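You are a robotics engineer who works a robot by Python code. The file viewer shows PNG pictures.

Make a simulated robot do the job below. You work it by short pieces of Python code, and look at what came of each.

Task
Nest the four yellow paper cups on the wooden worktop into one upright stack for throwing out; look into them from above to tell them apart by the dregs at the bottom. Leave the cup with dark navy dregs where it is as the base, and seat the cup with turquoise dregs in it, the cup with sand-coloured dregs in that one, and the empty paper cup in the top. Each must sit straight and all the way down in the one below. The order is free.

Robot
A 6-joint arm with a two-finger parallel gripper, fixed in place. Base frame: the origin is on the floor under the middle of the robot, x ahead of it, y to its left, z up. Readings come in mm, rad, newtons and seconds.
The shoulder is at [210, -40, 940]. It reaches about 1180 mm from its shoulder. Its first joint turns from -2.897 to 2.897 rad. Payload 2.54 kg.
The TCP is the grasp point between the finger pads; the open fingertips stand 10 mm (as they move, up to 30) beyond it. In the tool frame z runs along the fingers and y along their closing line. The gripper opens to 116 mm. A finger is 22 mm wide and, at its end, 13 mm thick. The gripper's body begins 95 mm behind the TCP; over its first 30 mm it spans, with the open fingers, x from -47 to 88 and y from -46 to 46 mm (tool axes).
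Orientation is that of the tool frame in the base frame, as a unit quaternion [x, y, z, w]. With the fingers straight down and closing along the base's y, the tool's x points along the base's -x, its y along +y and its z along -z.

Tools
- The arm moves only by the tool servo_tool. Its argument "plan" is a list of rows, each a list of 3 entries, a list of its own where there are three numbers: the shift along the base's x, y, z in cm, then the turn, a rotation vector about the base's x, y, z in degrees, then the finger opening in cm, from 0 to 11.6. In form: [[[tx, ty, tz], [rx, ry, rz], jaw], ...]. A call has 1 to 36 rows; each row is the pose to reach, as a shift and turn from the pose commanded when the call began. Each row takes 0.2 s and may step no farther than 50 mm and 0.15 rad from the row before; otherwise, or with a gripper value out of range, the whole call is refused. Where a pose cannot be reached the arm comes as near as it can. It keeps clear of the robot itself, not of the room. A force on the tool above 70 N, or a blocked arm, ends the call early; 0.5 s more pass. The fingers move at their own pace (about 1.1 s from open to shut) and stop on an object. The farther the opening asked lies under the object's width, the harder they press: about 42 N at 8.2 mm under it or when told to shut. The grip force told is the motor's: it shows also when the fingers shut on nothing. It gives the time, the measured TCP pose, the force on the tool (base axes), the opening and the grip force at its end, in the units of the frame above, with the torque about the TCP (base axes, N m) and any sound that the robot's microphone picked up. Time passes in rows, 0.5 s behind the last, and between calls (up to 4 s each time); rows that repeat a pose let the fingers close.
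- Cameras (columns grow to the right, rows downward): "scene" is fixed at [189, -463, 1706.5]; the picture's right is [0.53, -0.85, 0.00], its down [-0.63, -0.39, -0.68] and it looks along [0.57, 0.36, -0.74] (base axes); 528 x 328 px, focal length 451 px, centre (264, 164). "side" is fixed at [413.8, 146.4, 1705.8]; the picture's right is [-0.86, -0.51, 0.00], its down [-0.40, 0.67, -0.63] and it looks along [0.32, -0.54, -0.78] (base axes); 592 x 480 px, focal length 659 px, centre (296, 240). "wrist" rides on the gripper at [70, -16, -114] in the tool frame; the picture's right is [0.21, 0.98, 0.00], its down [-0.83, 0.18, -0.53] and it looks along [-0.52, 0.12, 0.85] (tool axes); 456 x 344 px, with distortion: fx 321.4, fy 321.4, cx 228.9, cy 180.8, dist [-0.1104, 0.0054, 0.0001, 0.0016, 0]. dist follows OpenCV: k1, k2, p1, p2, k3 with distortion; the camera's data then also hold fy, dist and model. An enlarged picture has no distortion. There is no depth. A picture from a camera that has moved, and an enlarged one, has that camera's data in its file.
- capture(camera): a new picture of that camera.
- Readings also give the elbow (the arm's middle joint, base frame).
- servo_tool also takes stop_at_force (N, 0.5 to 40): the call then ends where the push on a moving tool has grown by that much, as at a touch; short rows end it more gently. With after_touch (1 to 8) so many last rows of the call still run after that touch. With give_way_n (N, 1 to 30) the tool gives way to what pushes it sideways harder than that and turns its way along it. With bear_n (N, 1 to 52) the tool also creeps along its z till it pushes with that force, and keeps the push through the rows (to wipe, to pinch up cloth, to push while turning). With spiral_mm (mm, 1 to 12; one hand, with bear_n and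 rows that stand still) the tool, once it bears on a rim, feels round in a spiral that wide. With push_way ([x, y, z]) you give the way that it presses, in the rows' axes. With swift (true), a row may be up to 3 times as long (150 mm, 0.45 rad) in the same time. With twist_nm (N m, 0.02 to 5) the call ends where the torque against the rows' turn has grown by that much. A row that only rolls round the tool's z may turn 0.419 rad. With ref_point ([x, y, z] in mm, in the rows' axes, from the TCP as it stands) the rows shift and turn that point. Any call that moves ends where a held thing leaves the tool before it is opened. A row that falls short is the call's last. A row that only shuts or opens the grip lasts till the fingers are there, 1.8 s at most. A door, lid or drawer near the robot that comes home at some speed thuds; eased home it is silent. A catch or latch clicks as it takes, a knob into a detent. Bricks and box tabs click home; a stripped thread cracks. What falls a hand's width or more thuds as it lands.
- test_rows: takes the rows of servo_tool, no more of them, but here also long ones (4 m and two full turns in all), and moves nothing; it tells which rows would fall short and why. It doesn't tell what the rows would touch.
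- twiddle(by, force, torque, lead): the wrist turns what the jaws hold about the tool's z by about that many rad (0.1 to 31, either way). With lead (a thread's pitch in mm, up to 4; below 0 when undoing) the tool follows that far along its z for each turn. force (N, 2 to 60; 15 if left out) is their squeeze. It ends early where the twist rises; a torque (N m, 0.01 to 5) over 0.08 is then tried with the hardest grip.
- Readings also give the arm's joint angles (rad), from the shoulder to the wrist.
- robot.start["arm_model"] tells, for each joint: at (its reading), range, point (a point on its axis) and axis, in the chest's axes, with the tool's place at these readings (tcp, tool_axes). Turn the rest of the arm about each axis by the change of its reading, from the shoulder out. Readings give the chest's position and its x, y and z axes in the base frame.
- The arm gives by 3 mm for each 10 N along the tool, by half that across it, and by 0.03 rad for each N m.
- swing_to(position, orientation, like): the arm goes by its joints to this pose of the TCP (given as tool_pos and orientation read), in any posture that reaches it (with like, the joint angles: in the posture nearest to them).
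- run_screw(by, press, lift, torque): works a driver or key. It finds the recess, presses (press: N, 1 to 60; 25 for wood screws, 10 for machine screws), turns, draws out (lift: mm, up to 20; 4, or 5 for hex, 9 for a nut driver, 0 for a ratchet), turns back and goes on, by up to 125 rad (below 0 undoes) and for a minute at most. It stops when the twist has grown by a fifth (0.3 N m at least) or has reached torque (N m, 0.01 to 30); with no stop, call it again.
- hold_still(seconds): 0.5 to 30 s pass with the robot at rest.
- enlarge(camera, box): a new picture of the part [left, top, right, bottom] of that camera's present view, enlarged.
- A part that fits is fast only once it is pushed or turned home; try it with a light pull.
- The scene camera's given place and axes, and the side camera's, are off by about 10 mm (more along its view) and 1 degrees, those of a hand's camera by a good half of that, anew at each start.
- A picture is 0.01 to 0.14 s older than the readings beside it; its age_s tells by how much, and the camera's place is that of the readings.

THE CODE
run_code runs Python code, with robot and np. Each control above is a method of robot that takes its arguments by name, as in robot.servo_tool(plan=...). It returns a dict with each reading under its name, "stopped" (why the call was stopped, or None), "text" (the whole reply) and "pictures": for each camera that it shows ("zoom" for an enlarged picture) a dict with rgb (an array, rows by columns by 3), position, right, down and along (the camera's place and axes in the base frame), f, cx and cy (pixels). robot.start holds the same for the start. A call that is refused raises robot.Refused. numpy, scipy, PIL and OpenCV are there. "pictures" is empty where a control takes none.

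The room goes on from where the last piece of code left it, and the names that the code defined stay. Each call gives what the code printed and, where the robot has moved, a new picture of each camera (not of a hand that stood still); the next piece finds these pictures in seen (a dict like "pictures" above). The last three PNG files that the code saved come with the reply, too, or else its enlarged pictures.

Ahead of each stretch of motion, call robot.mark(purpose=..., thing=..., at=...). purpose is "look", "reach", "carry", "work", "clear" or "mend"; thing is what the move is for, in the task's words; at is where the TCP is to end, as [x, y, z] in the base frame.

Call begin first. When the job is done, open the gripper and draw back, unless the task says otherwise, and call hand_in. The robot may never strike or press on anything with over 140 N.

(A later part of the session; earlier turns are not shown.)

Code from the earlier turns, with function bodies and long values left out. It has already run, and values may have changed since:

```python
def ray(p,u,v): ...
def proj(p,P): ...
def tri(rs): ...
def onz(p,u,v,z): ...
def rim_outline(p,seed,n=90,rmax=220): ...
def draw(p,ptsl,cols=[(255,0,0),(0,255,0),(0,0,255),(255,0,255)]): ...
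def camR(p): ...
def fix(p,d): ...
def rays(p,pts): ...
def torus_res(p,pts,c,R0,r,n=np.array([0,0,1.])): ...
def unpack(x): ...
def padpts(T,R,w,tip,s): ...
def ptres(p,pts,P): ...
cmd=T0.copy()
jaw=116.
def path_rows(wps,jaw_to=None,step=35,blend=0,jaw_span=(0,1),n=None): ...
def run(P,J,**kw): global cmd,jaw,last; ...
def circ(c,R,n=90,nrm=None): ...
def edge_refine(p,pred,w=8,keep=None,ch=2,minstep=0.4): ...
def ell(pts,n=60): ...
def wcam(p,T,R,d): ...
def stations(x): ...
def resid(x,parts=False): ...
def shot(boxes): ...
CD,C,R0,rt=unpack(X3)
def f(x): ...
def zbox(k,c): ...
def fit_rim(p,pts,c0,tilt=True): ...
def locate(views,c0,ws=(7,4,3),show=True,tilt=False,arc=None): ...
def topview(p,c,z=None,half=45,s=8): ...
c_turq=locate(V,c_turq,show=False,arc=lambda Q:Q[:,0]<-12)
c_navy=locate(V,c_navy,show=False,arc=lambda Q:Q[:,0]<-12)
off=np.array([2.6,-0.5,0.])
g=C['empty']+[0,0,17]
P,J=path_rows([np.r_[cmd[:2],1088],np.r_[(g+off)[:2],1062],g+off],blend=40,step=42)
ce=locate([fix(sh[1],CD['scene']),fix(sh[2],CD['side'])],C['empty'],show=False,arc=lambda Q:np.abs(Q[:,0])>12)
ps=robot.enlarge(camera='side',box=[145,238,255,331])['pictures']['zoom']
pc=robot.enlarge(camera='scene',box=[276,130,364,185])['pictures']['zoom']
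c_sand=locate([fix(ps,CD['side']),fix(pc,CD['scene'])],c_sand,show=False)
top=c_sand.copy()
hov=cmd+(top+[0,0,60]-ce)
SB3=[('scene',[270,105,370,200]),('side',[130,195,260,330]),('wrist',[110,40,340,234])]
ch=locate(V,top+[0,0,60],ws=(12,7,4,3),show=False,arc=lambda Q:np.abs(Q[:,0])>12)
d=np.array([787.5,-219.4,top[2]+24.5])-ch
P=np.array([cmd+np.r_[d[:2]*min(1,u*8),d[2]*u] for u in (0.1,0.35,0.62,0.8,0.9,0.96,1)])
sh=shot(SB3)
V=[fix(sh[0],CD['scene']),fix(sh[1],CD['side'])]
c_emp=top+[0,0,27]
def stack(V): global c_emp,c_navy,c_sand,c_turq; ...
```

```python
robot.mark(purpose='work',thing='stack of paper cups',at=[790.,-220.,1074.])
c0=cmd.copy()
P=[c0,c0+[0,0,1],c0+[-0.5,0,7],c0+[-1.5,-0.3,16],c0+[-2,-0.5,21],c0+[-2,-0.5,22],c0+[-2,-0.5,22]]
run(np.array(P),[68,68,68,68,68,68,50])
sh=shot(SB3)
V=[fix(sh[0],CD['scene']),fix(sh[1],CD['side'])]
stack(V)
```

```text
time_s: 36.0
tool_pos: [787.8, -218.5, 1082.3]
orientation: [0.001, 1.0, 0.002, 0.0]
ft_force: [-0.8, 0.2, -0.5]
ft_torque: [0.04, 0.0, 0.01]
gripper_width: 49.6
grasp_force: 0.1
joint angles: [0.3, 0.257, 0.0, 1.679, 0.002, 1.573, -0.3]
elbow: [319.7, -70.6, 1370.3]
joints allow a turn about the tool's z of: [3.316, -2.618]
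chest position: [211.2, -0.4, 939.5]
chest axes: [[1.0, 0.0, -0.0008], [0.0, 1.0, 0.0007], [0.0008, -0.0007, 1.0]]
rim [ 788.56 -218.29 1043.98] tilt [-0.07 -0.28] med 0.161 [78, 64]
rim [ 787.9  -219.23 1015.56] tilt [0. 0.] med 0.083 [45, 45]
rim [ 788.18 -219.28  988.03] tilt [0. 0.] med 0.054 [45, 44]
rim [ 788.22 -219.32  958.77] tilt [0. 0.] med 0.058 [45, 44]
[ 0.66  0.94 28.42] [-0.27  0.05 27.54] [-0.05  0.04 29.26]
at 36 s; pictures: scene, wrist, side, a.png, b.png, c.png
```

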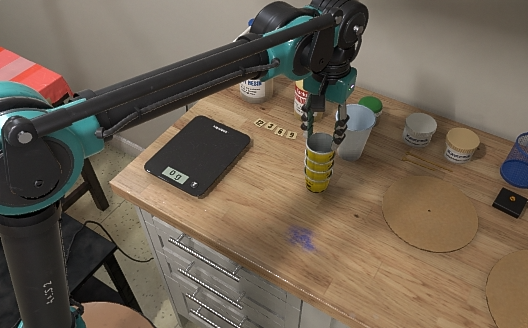

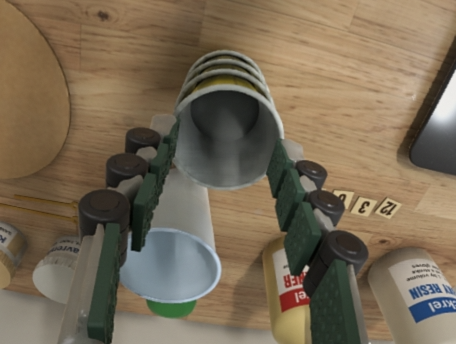

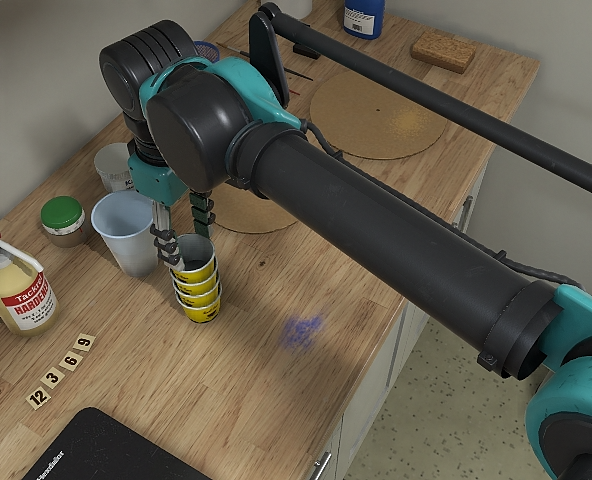

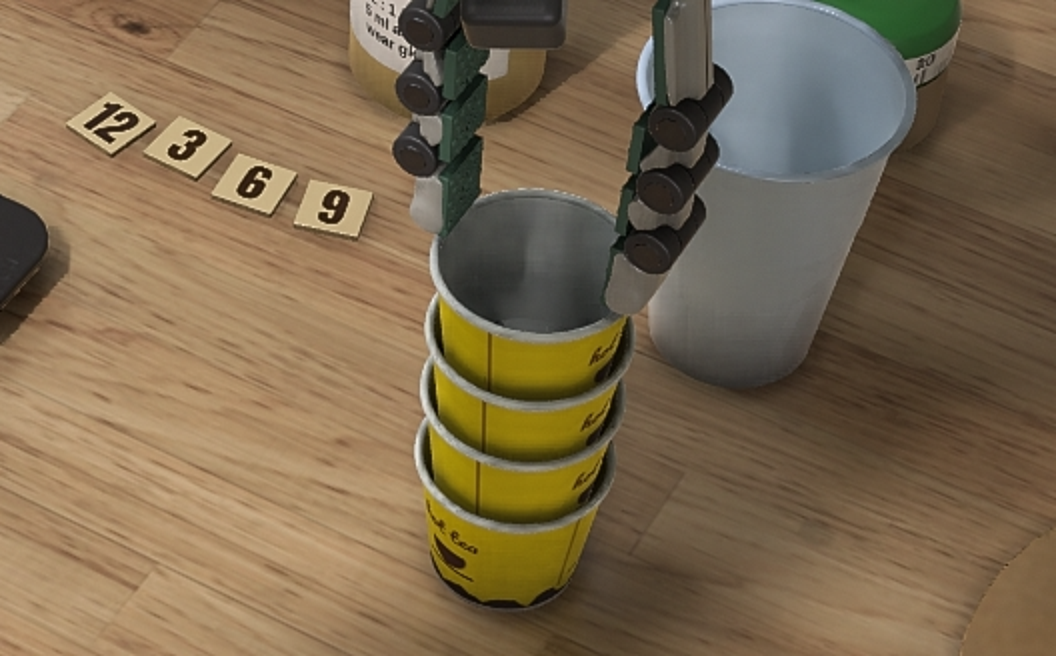

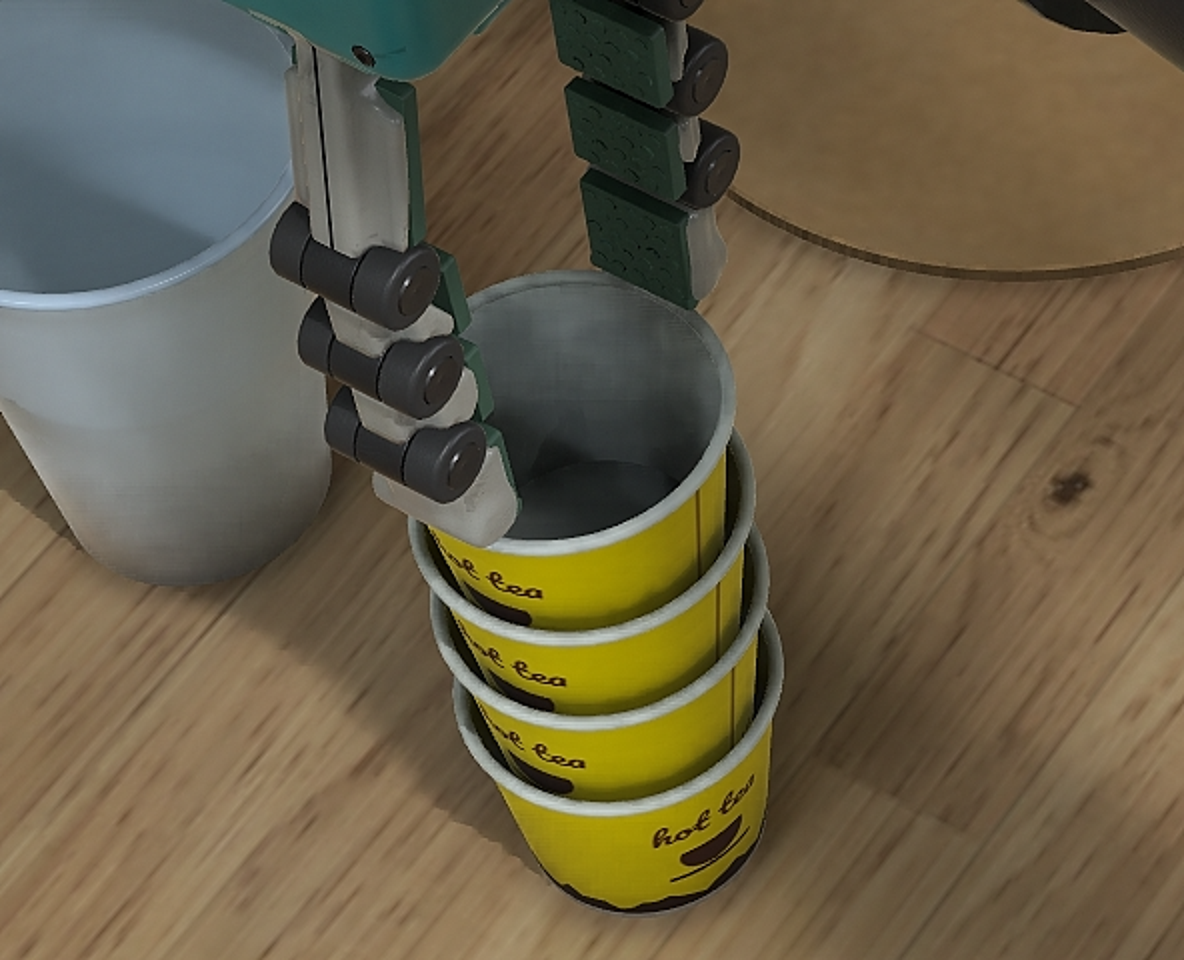

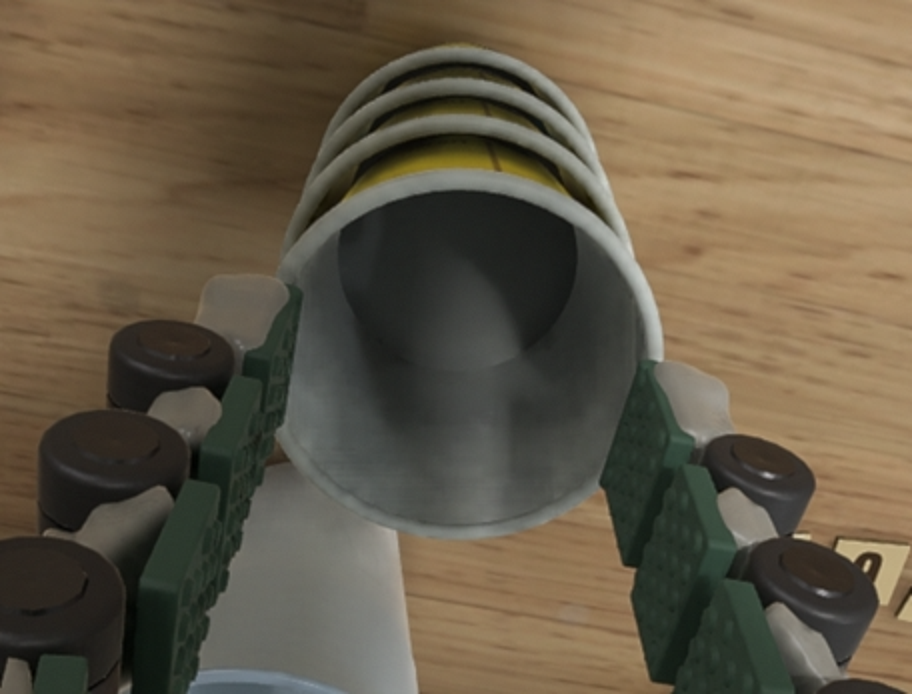

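```python
c0=cmd.copy()
P=np.array([c0+[0.8,-0.3,-z] for z in [2.5,4.5]+list(np.arange(5.5,20,1.0))])
run(P,[jaw]*len(P),stop_at_force=3.5)
sh=shot(SB3)
V=[fix(sh[0],CD['scene']),fix(sh[1],CD['side'])]
stack(V)
```

```text
time_s: 37.5
tool_pos: [789.4, -221.0, 1075.1]
orientation: [0.001, 1.0, 0.001, 0.0]
ft_force: [0.6, -1.7, 1.9]
ft_torque: [-0.05, -0.02, 0.02]
gripper_width: 49.6
grasp_force: 0.4
joint angles: [0.3, 0.26, 0.0, 1.693, 0.0, 1.573, -0.3]
elbow: [320.2, -74.0, 1370.8]
joints allow a turn about the tool's z of: [3.316, -2.618]
chest position: [211.2, -0.5, 939.5]
chest axes: [[1.0, 0.0, -0.0008], [0.0, 1.0, 0.0007], [0.0008, -0.0007, 1.0]]
stopped in row 5: the force on the tool changed by as much as was asked; the commanded pose now lies on the row's line, as far along as the tool got
rim [ 788.94 -217.88 1044.02] tilt [ 0.2  -0.19] med 0.152 [74, 76]
rim [ 788.27 -218.7  1015.58] tilt [0. 0.] med 0.07 [45, 42]
rim [ 788.43 -218.88  987.96] tilt [0. 0.] med 0.045 [45, 44]
rim [ 788.33 -218.93  958.8 ] tilt [0. 0.] med 0.056 [45, 44]
[ 0.67  0.82 28.44] [-0.16  0.17 27.62] [ 0.1   0.06 29.16]
at 38 s; pictures: scene, wrist, side, a.png, b.png, c.png
```

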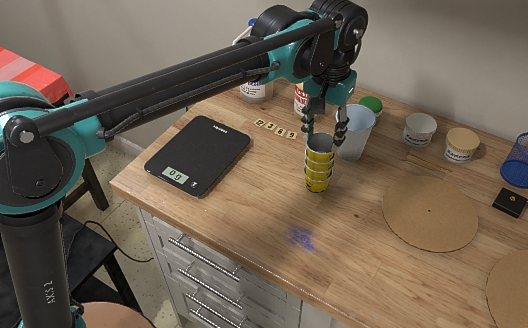

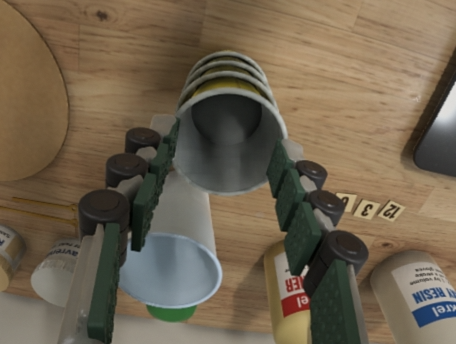

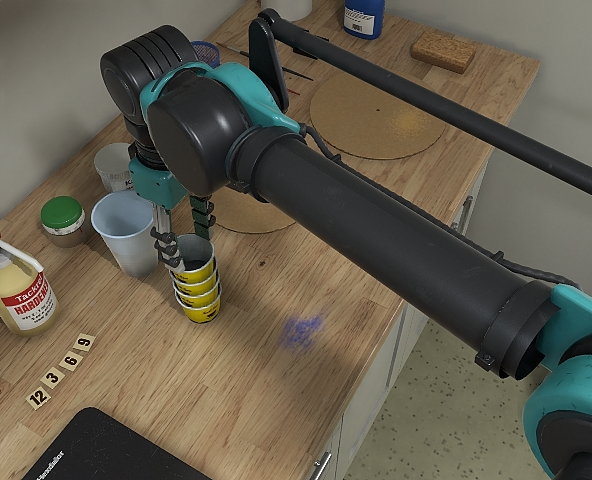

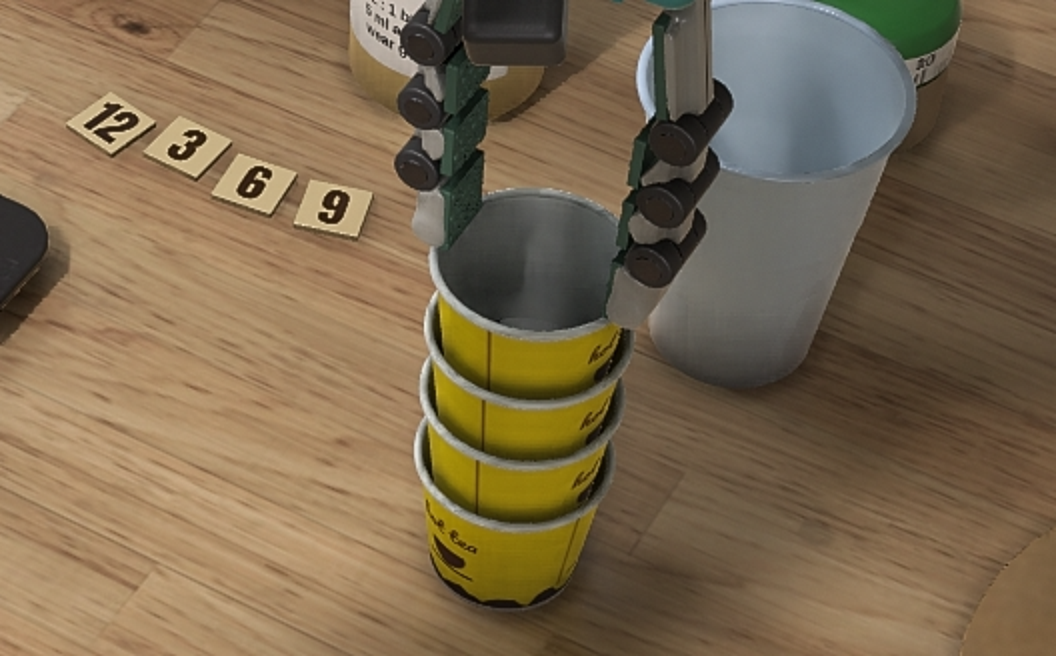

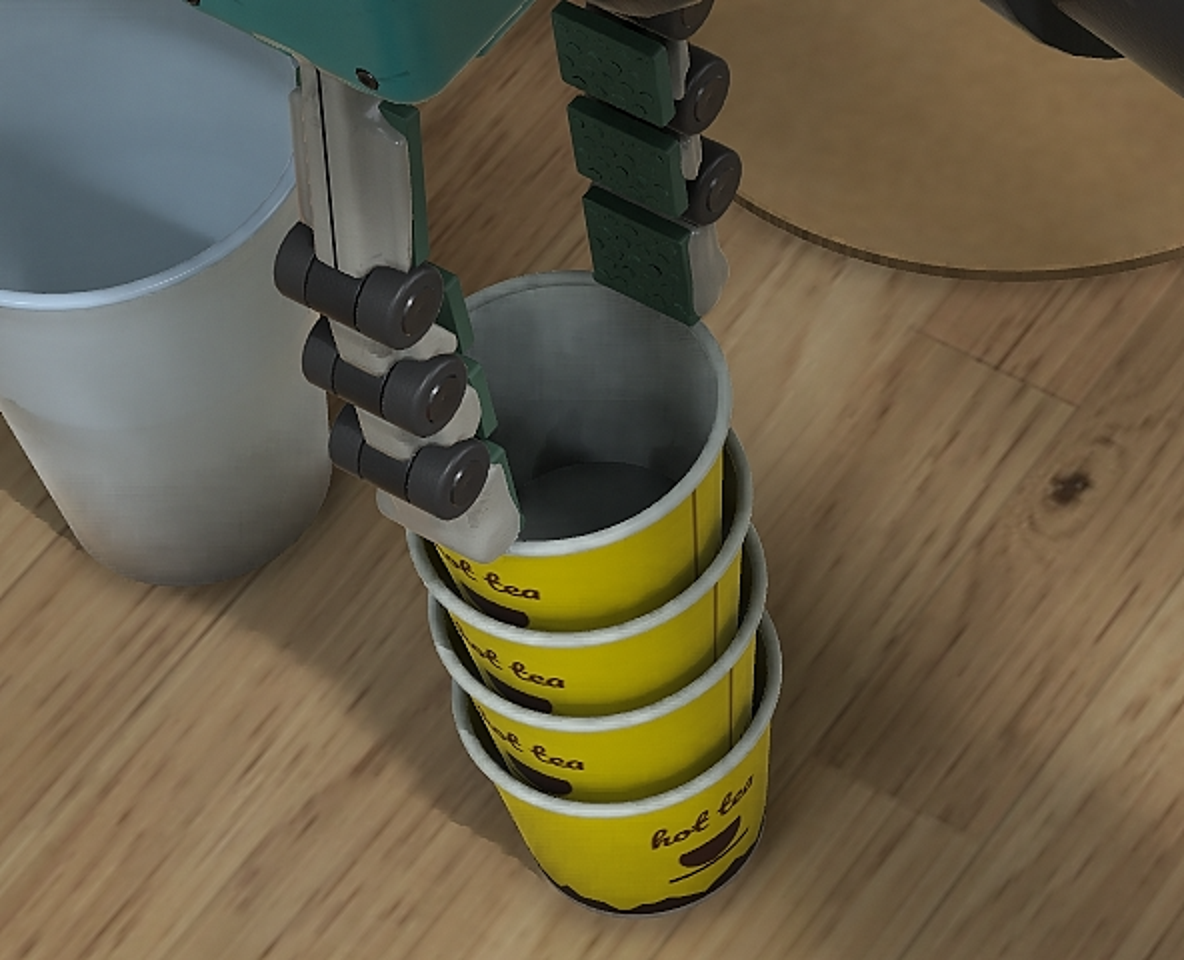

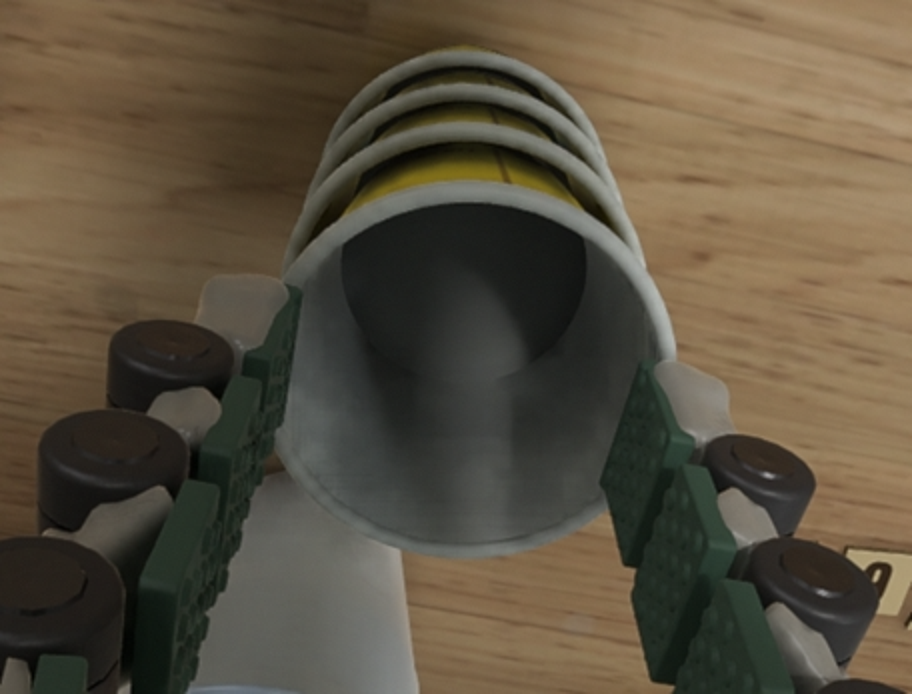

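```python
end=cmd+[-70,0,110]
robot.mark(purpose='clear',thing='stack of paper cups',at=[float(v) for v in end])
run(*path_rows([cmd+[0,0,60],end],jaw_to=116,blend=35,step=32,jaw_span=(0.3,0.75)))
sh=shot([('scene',[270,120,370,200]),('side',[135,220,255,330])])
V=[fix(sh[0],CD['scene']),fix(sh[1],CD['side'])]
stack(V)
locate(V,c_emp,show=False,tilt=True)
print('base moved',c_navy-C['navy'])
```

```text
time_s: 39.3
tool_pos: [719.0, -219.9, 1184.6]
orientation: [0.001, 1.0, 0.0, 0.0]
ft_force: [0.1, 0.2, 1.0]
ft_torque: [-0.02, 0.01, 0.04]
gripper_width: 115.7
grasp_force: 0.1
joint angles: [0.339, 0.106, 0.0, 1.449, -0.002, 1.571, -0.335]
elbow: [256.2, -55.9, 1383.8]
joints allow a turn about the tool's z of: [3.316, -2.618]
chest position: [211.1, -0.4, 939.5]
chest axes: [[1.0, 0.0, -0.0007], [0.0, 1.0, 0.0007], [0.0007, -0.0007, 1.0]]
rim [ 788.49 -218.18 1044.26] tilt [0.44 0.26] med 0.075 [90, 78]
rim [ 788.06 -218.9  1015.7 ] tilt [0. 0.] med 0.07 [45, 45]
rim [ 788.21 -218.9   988.18] tilt [0. 0.] med 0.055 [45, 44]
rim [ 788.25 -218.92  958.95] tilt [0. 0.] med 0.042 [45, 44]
[ 0.43  0.72 28.56] [-0.15  0.   27.52] [-0.03  0.02 29.24]
rim [ 788.51 -218.19 1044.23] tilt [0.41 0.47] med 0.071 [120, 104]
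base moved [-0.78  0.4  -0.  ]
at 39 s; pictures: scene, wrist, side, a.png, b.png
```

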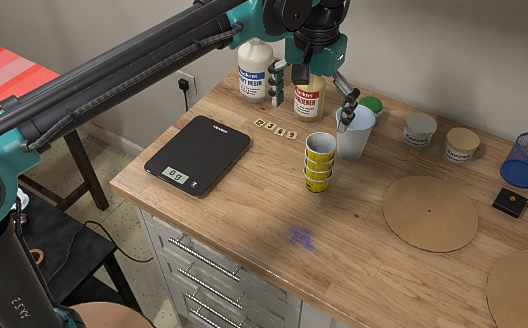

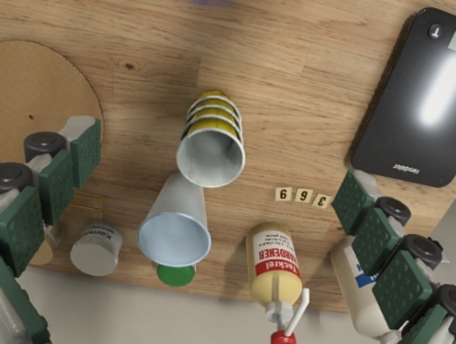

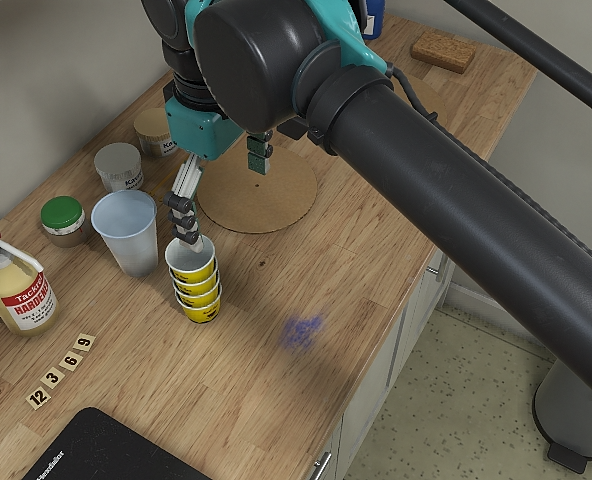

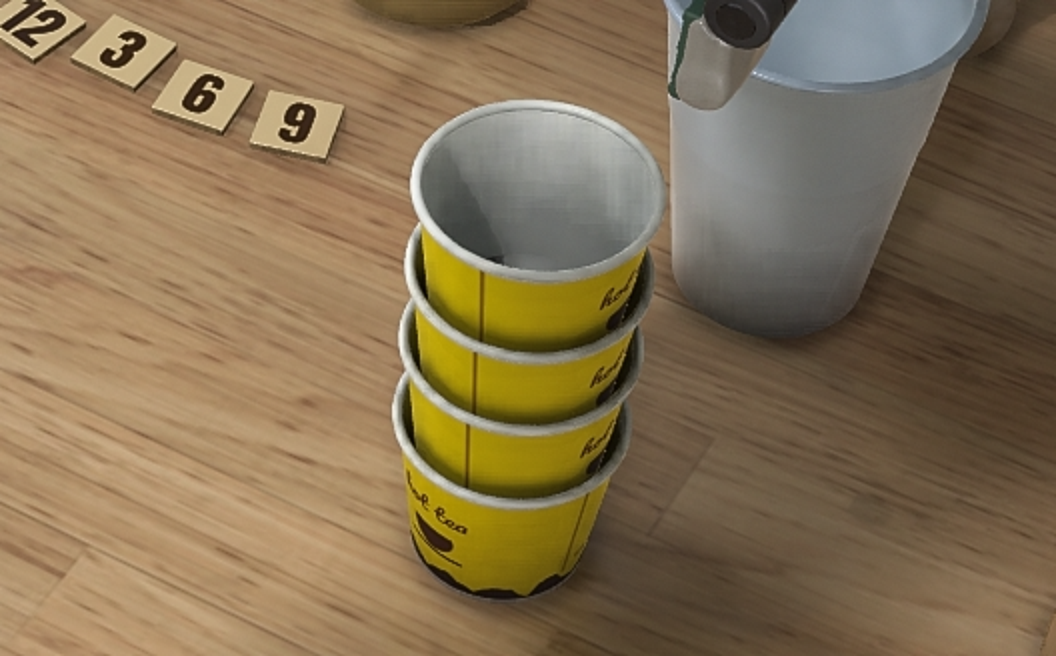

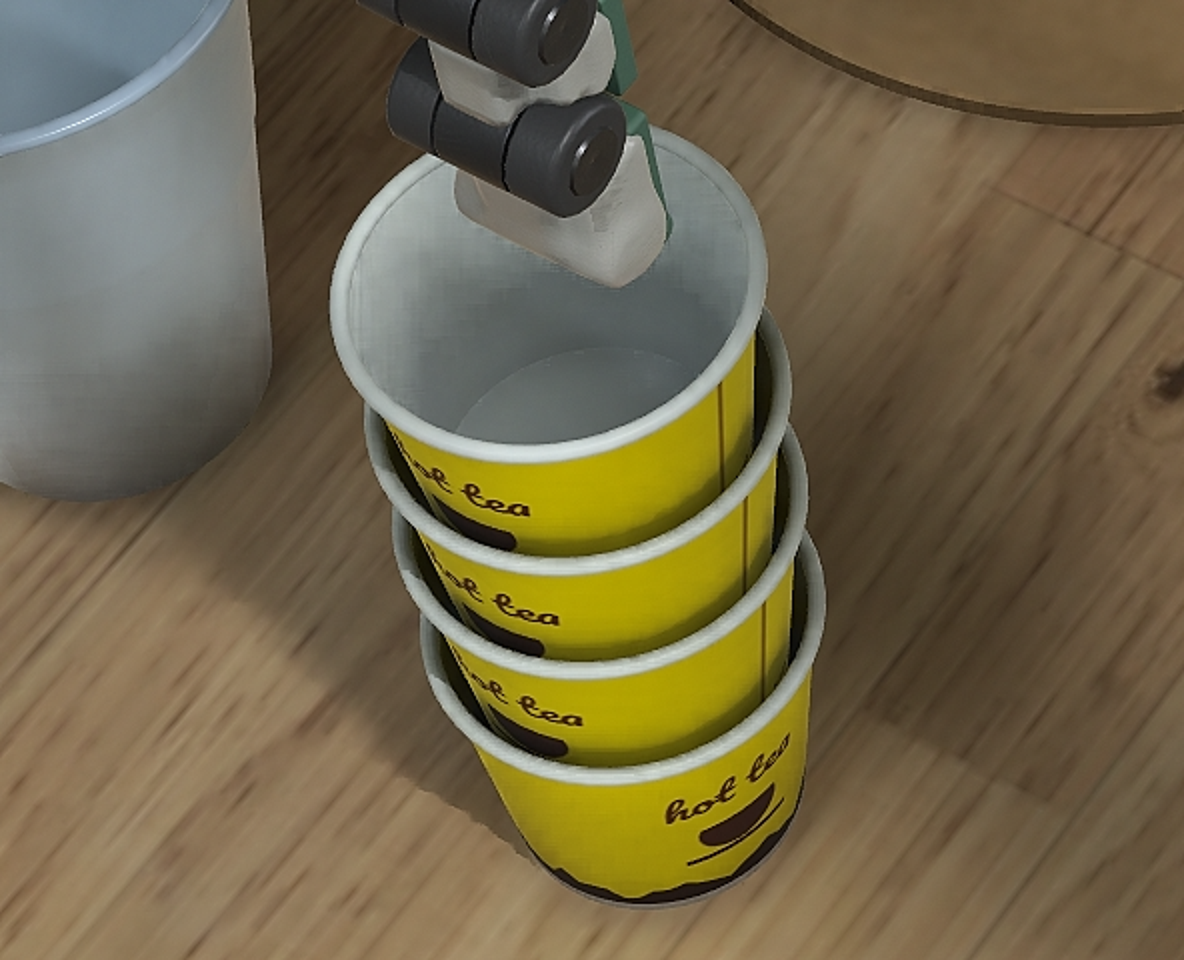

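Request:
hand_in()

```text
Handed in.
```

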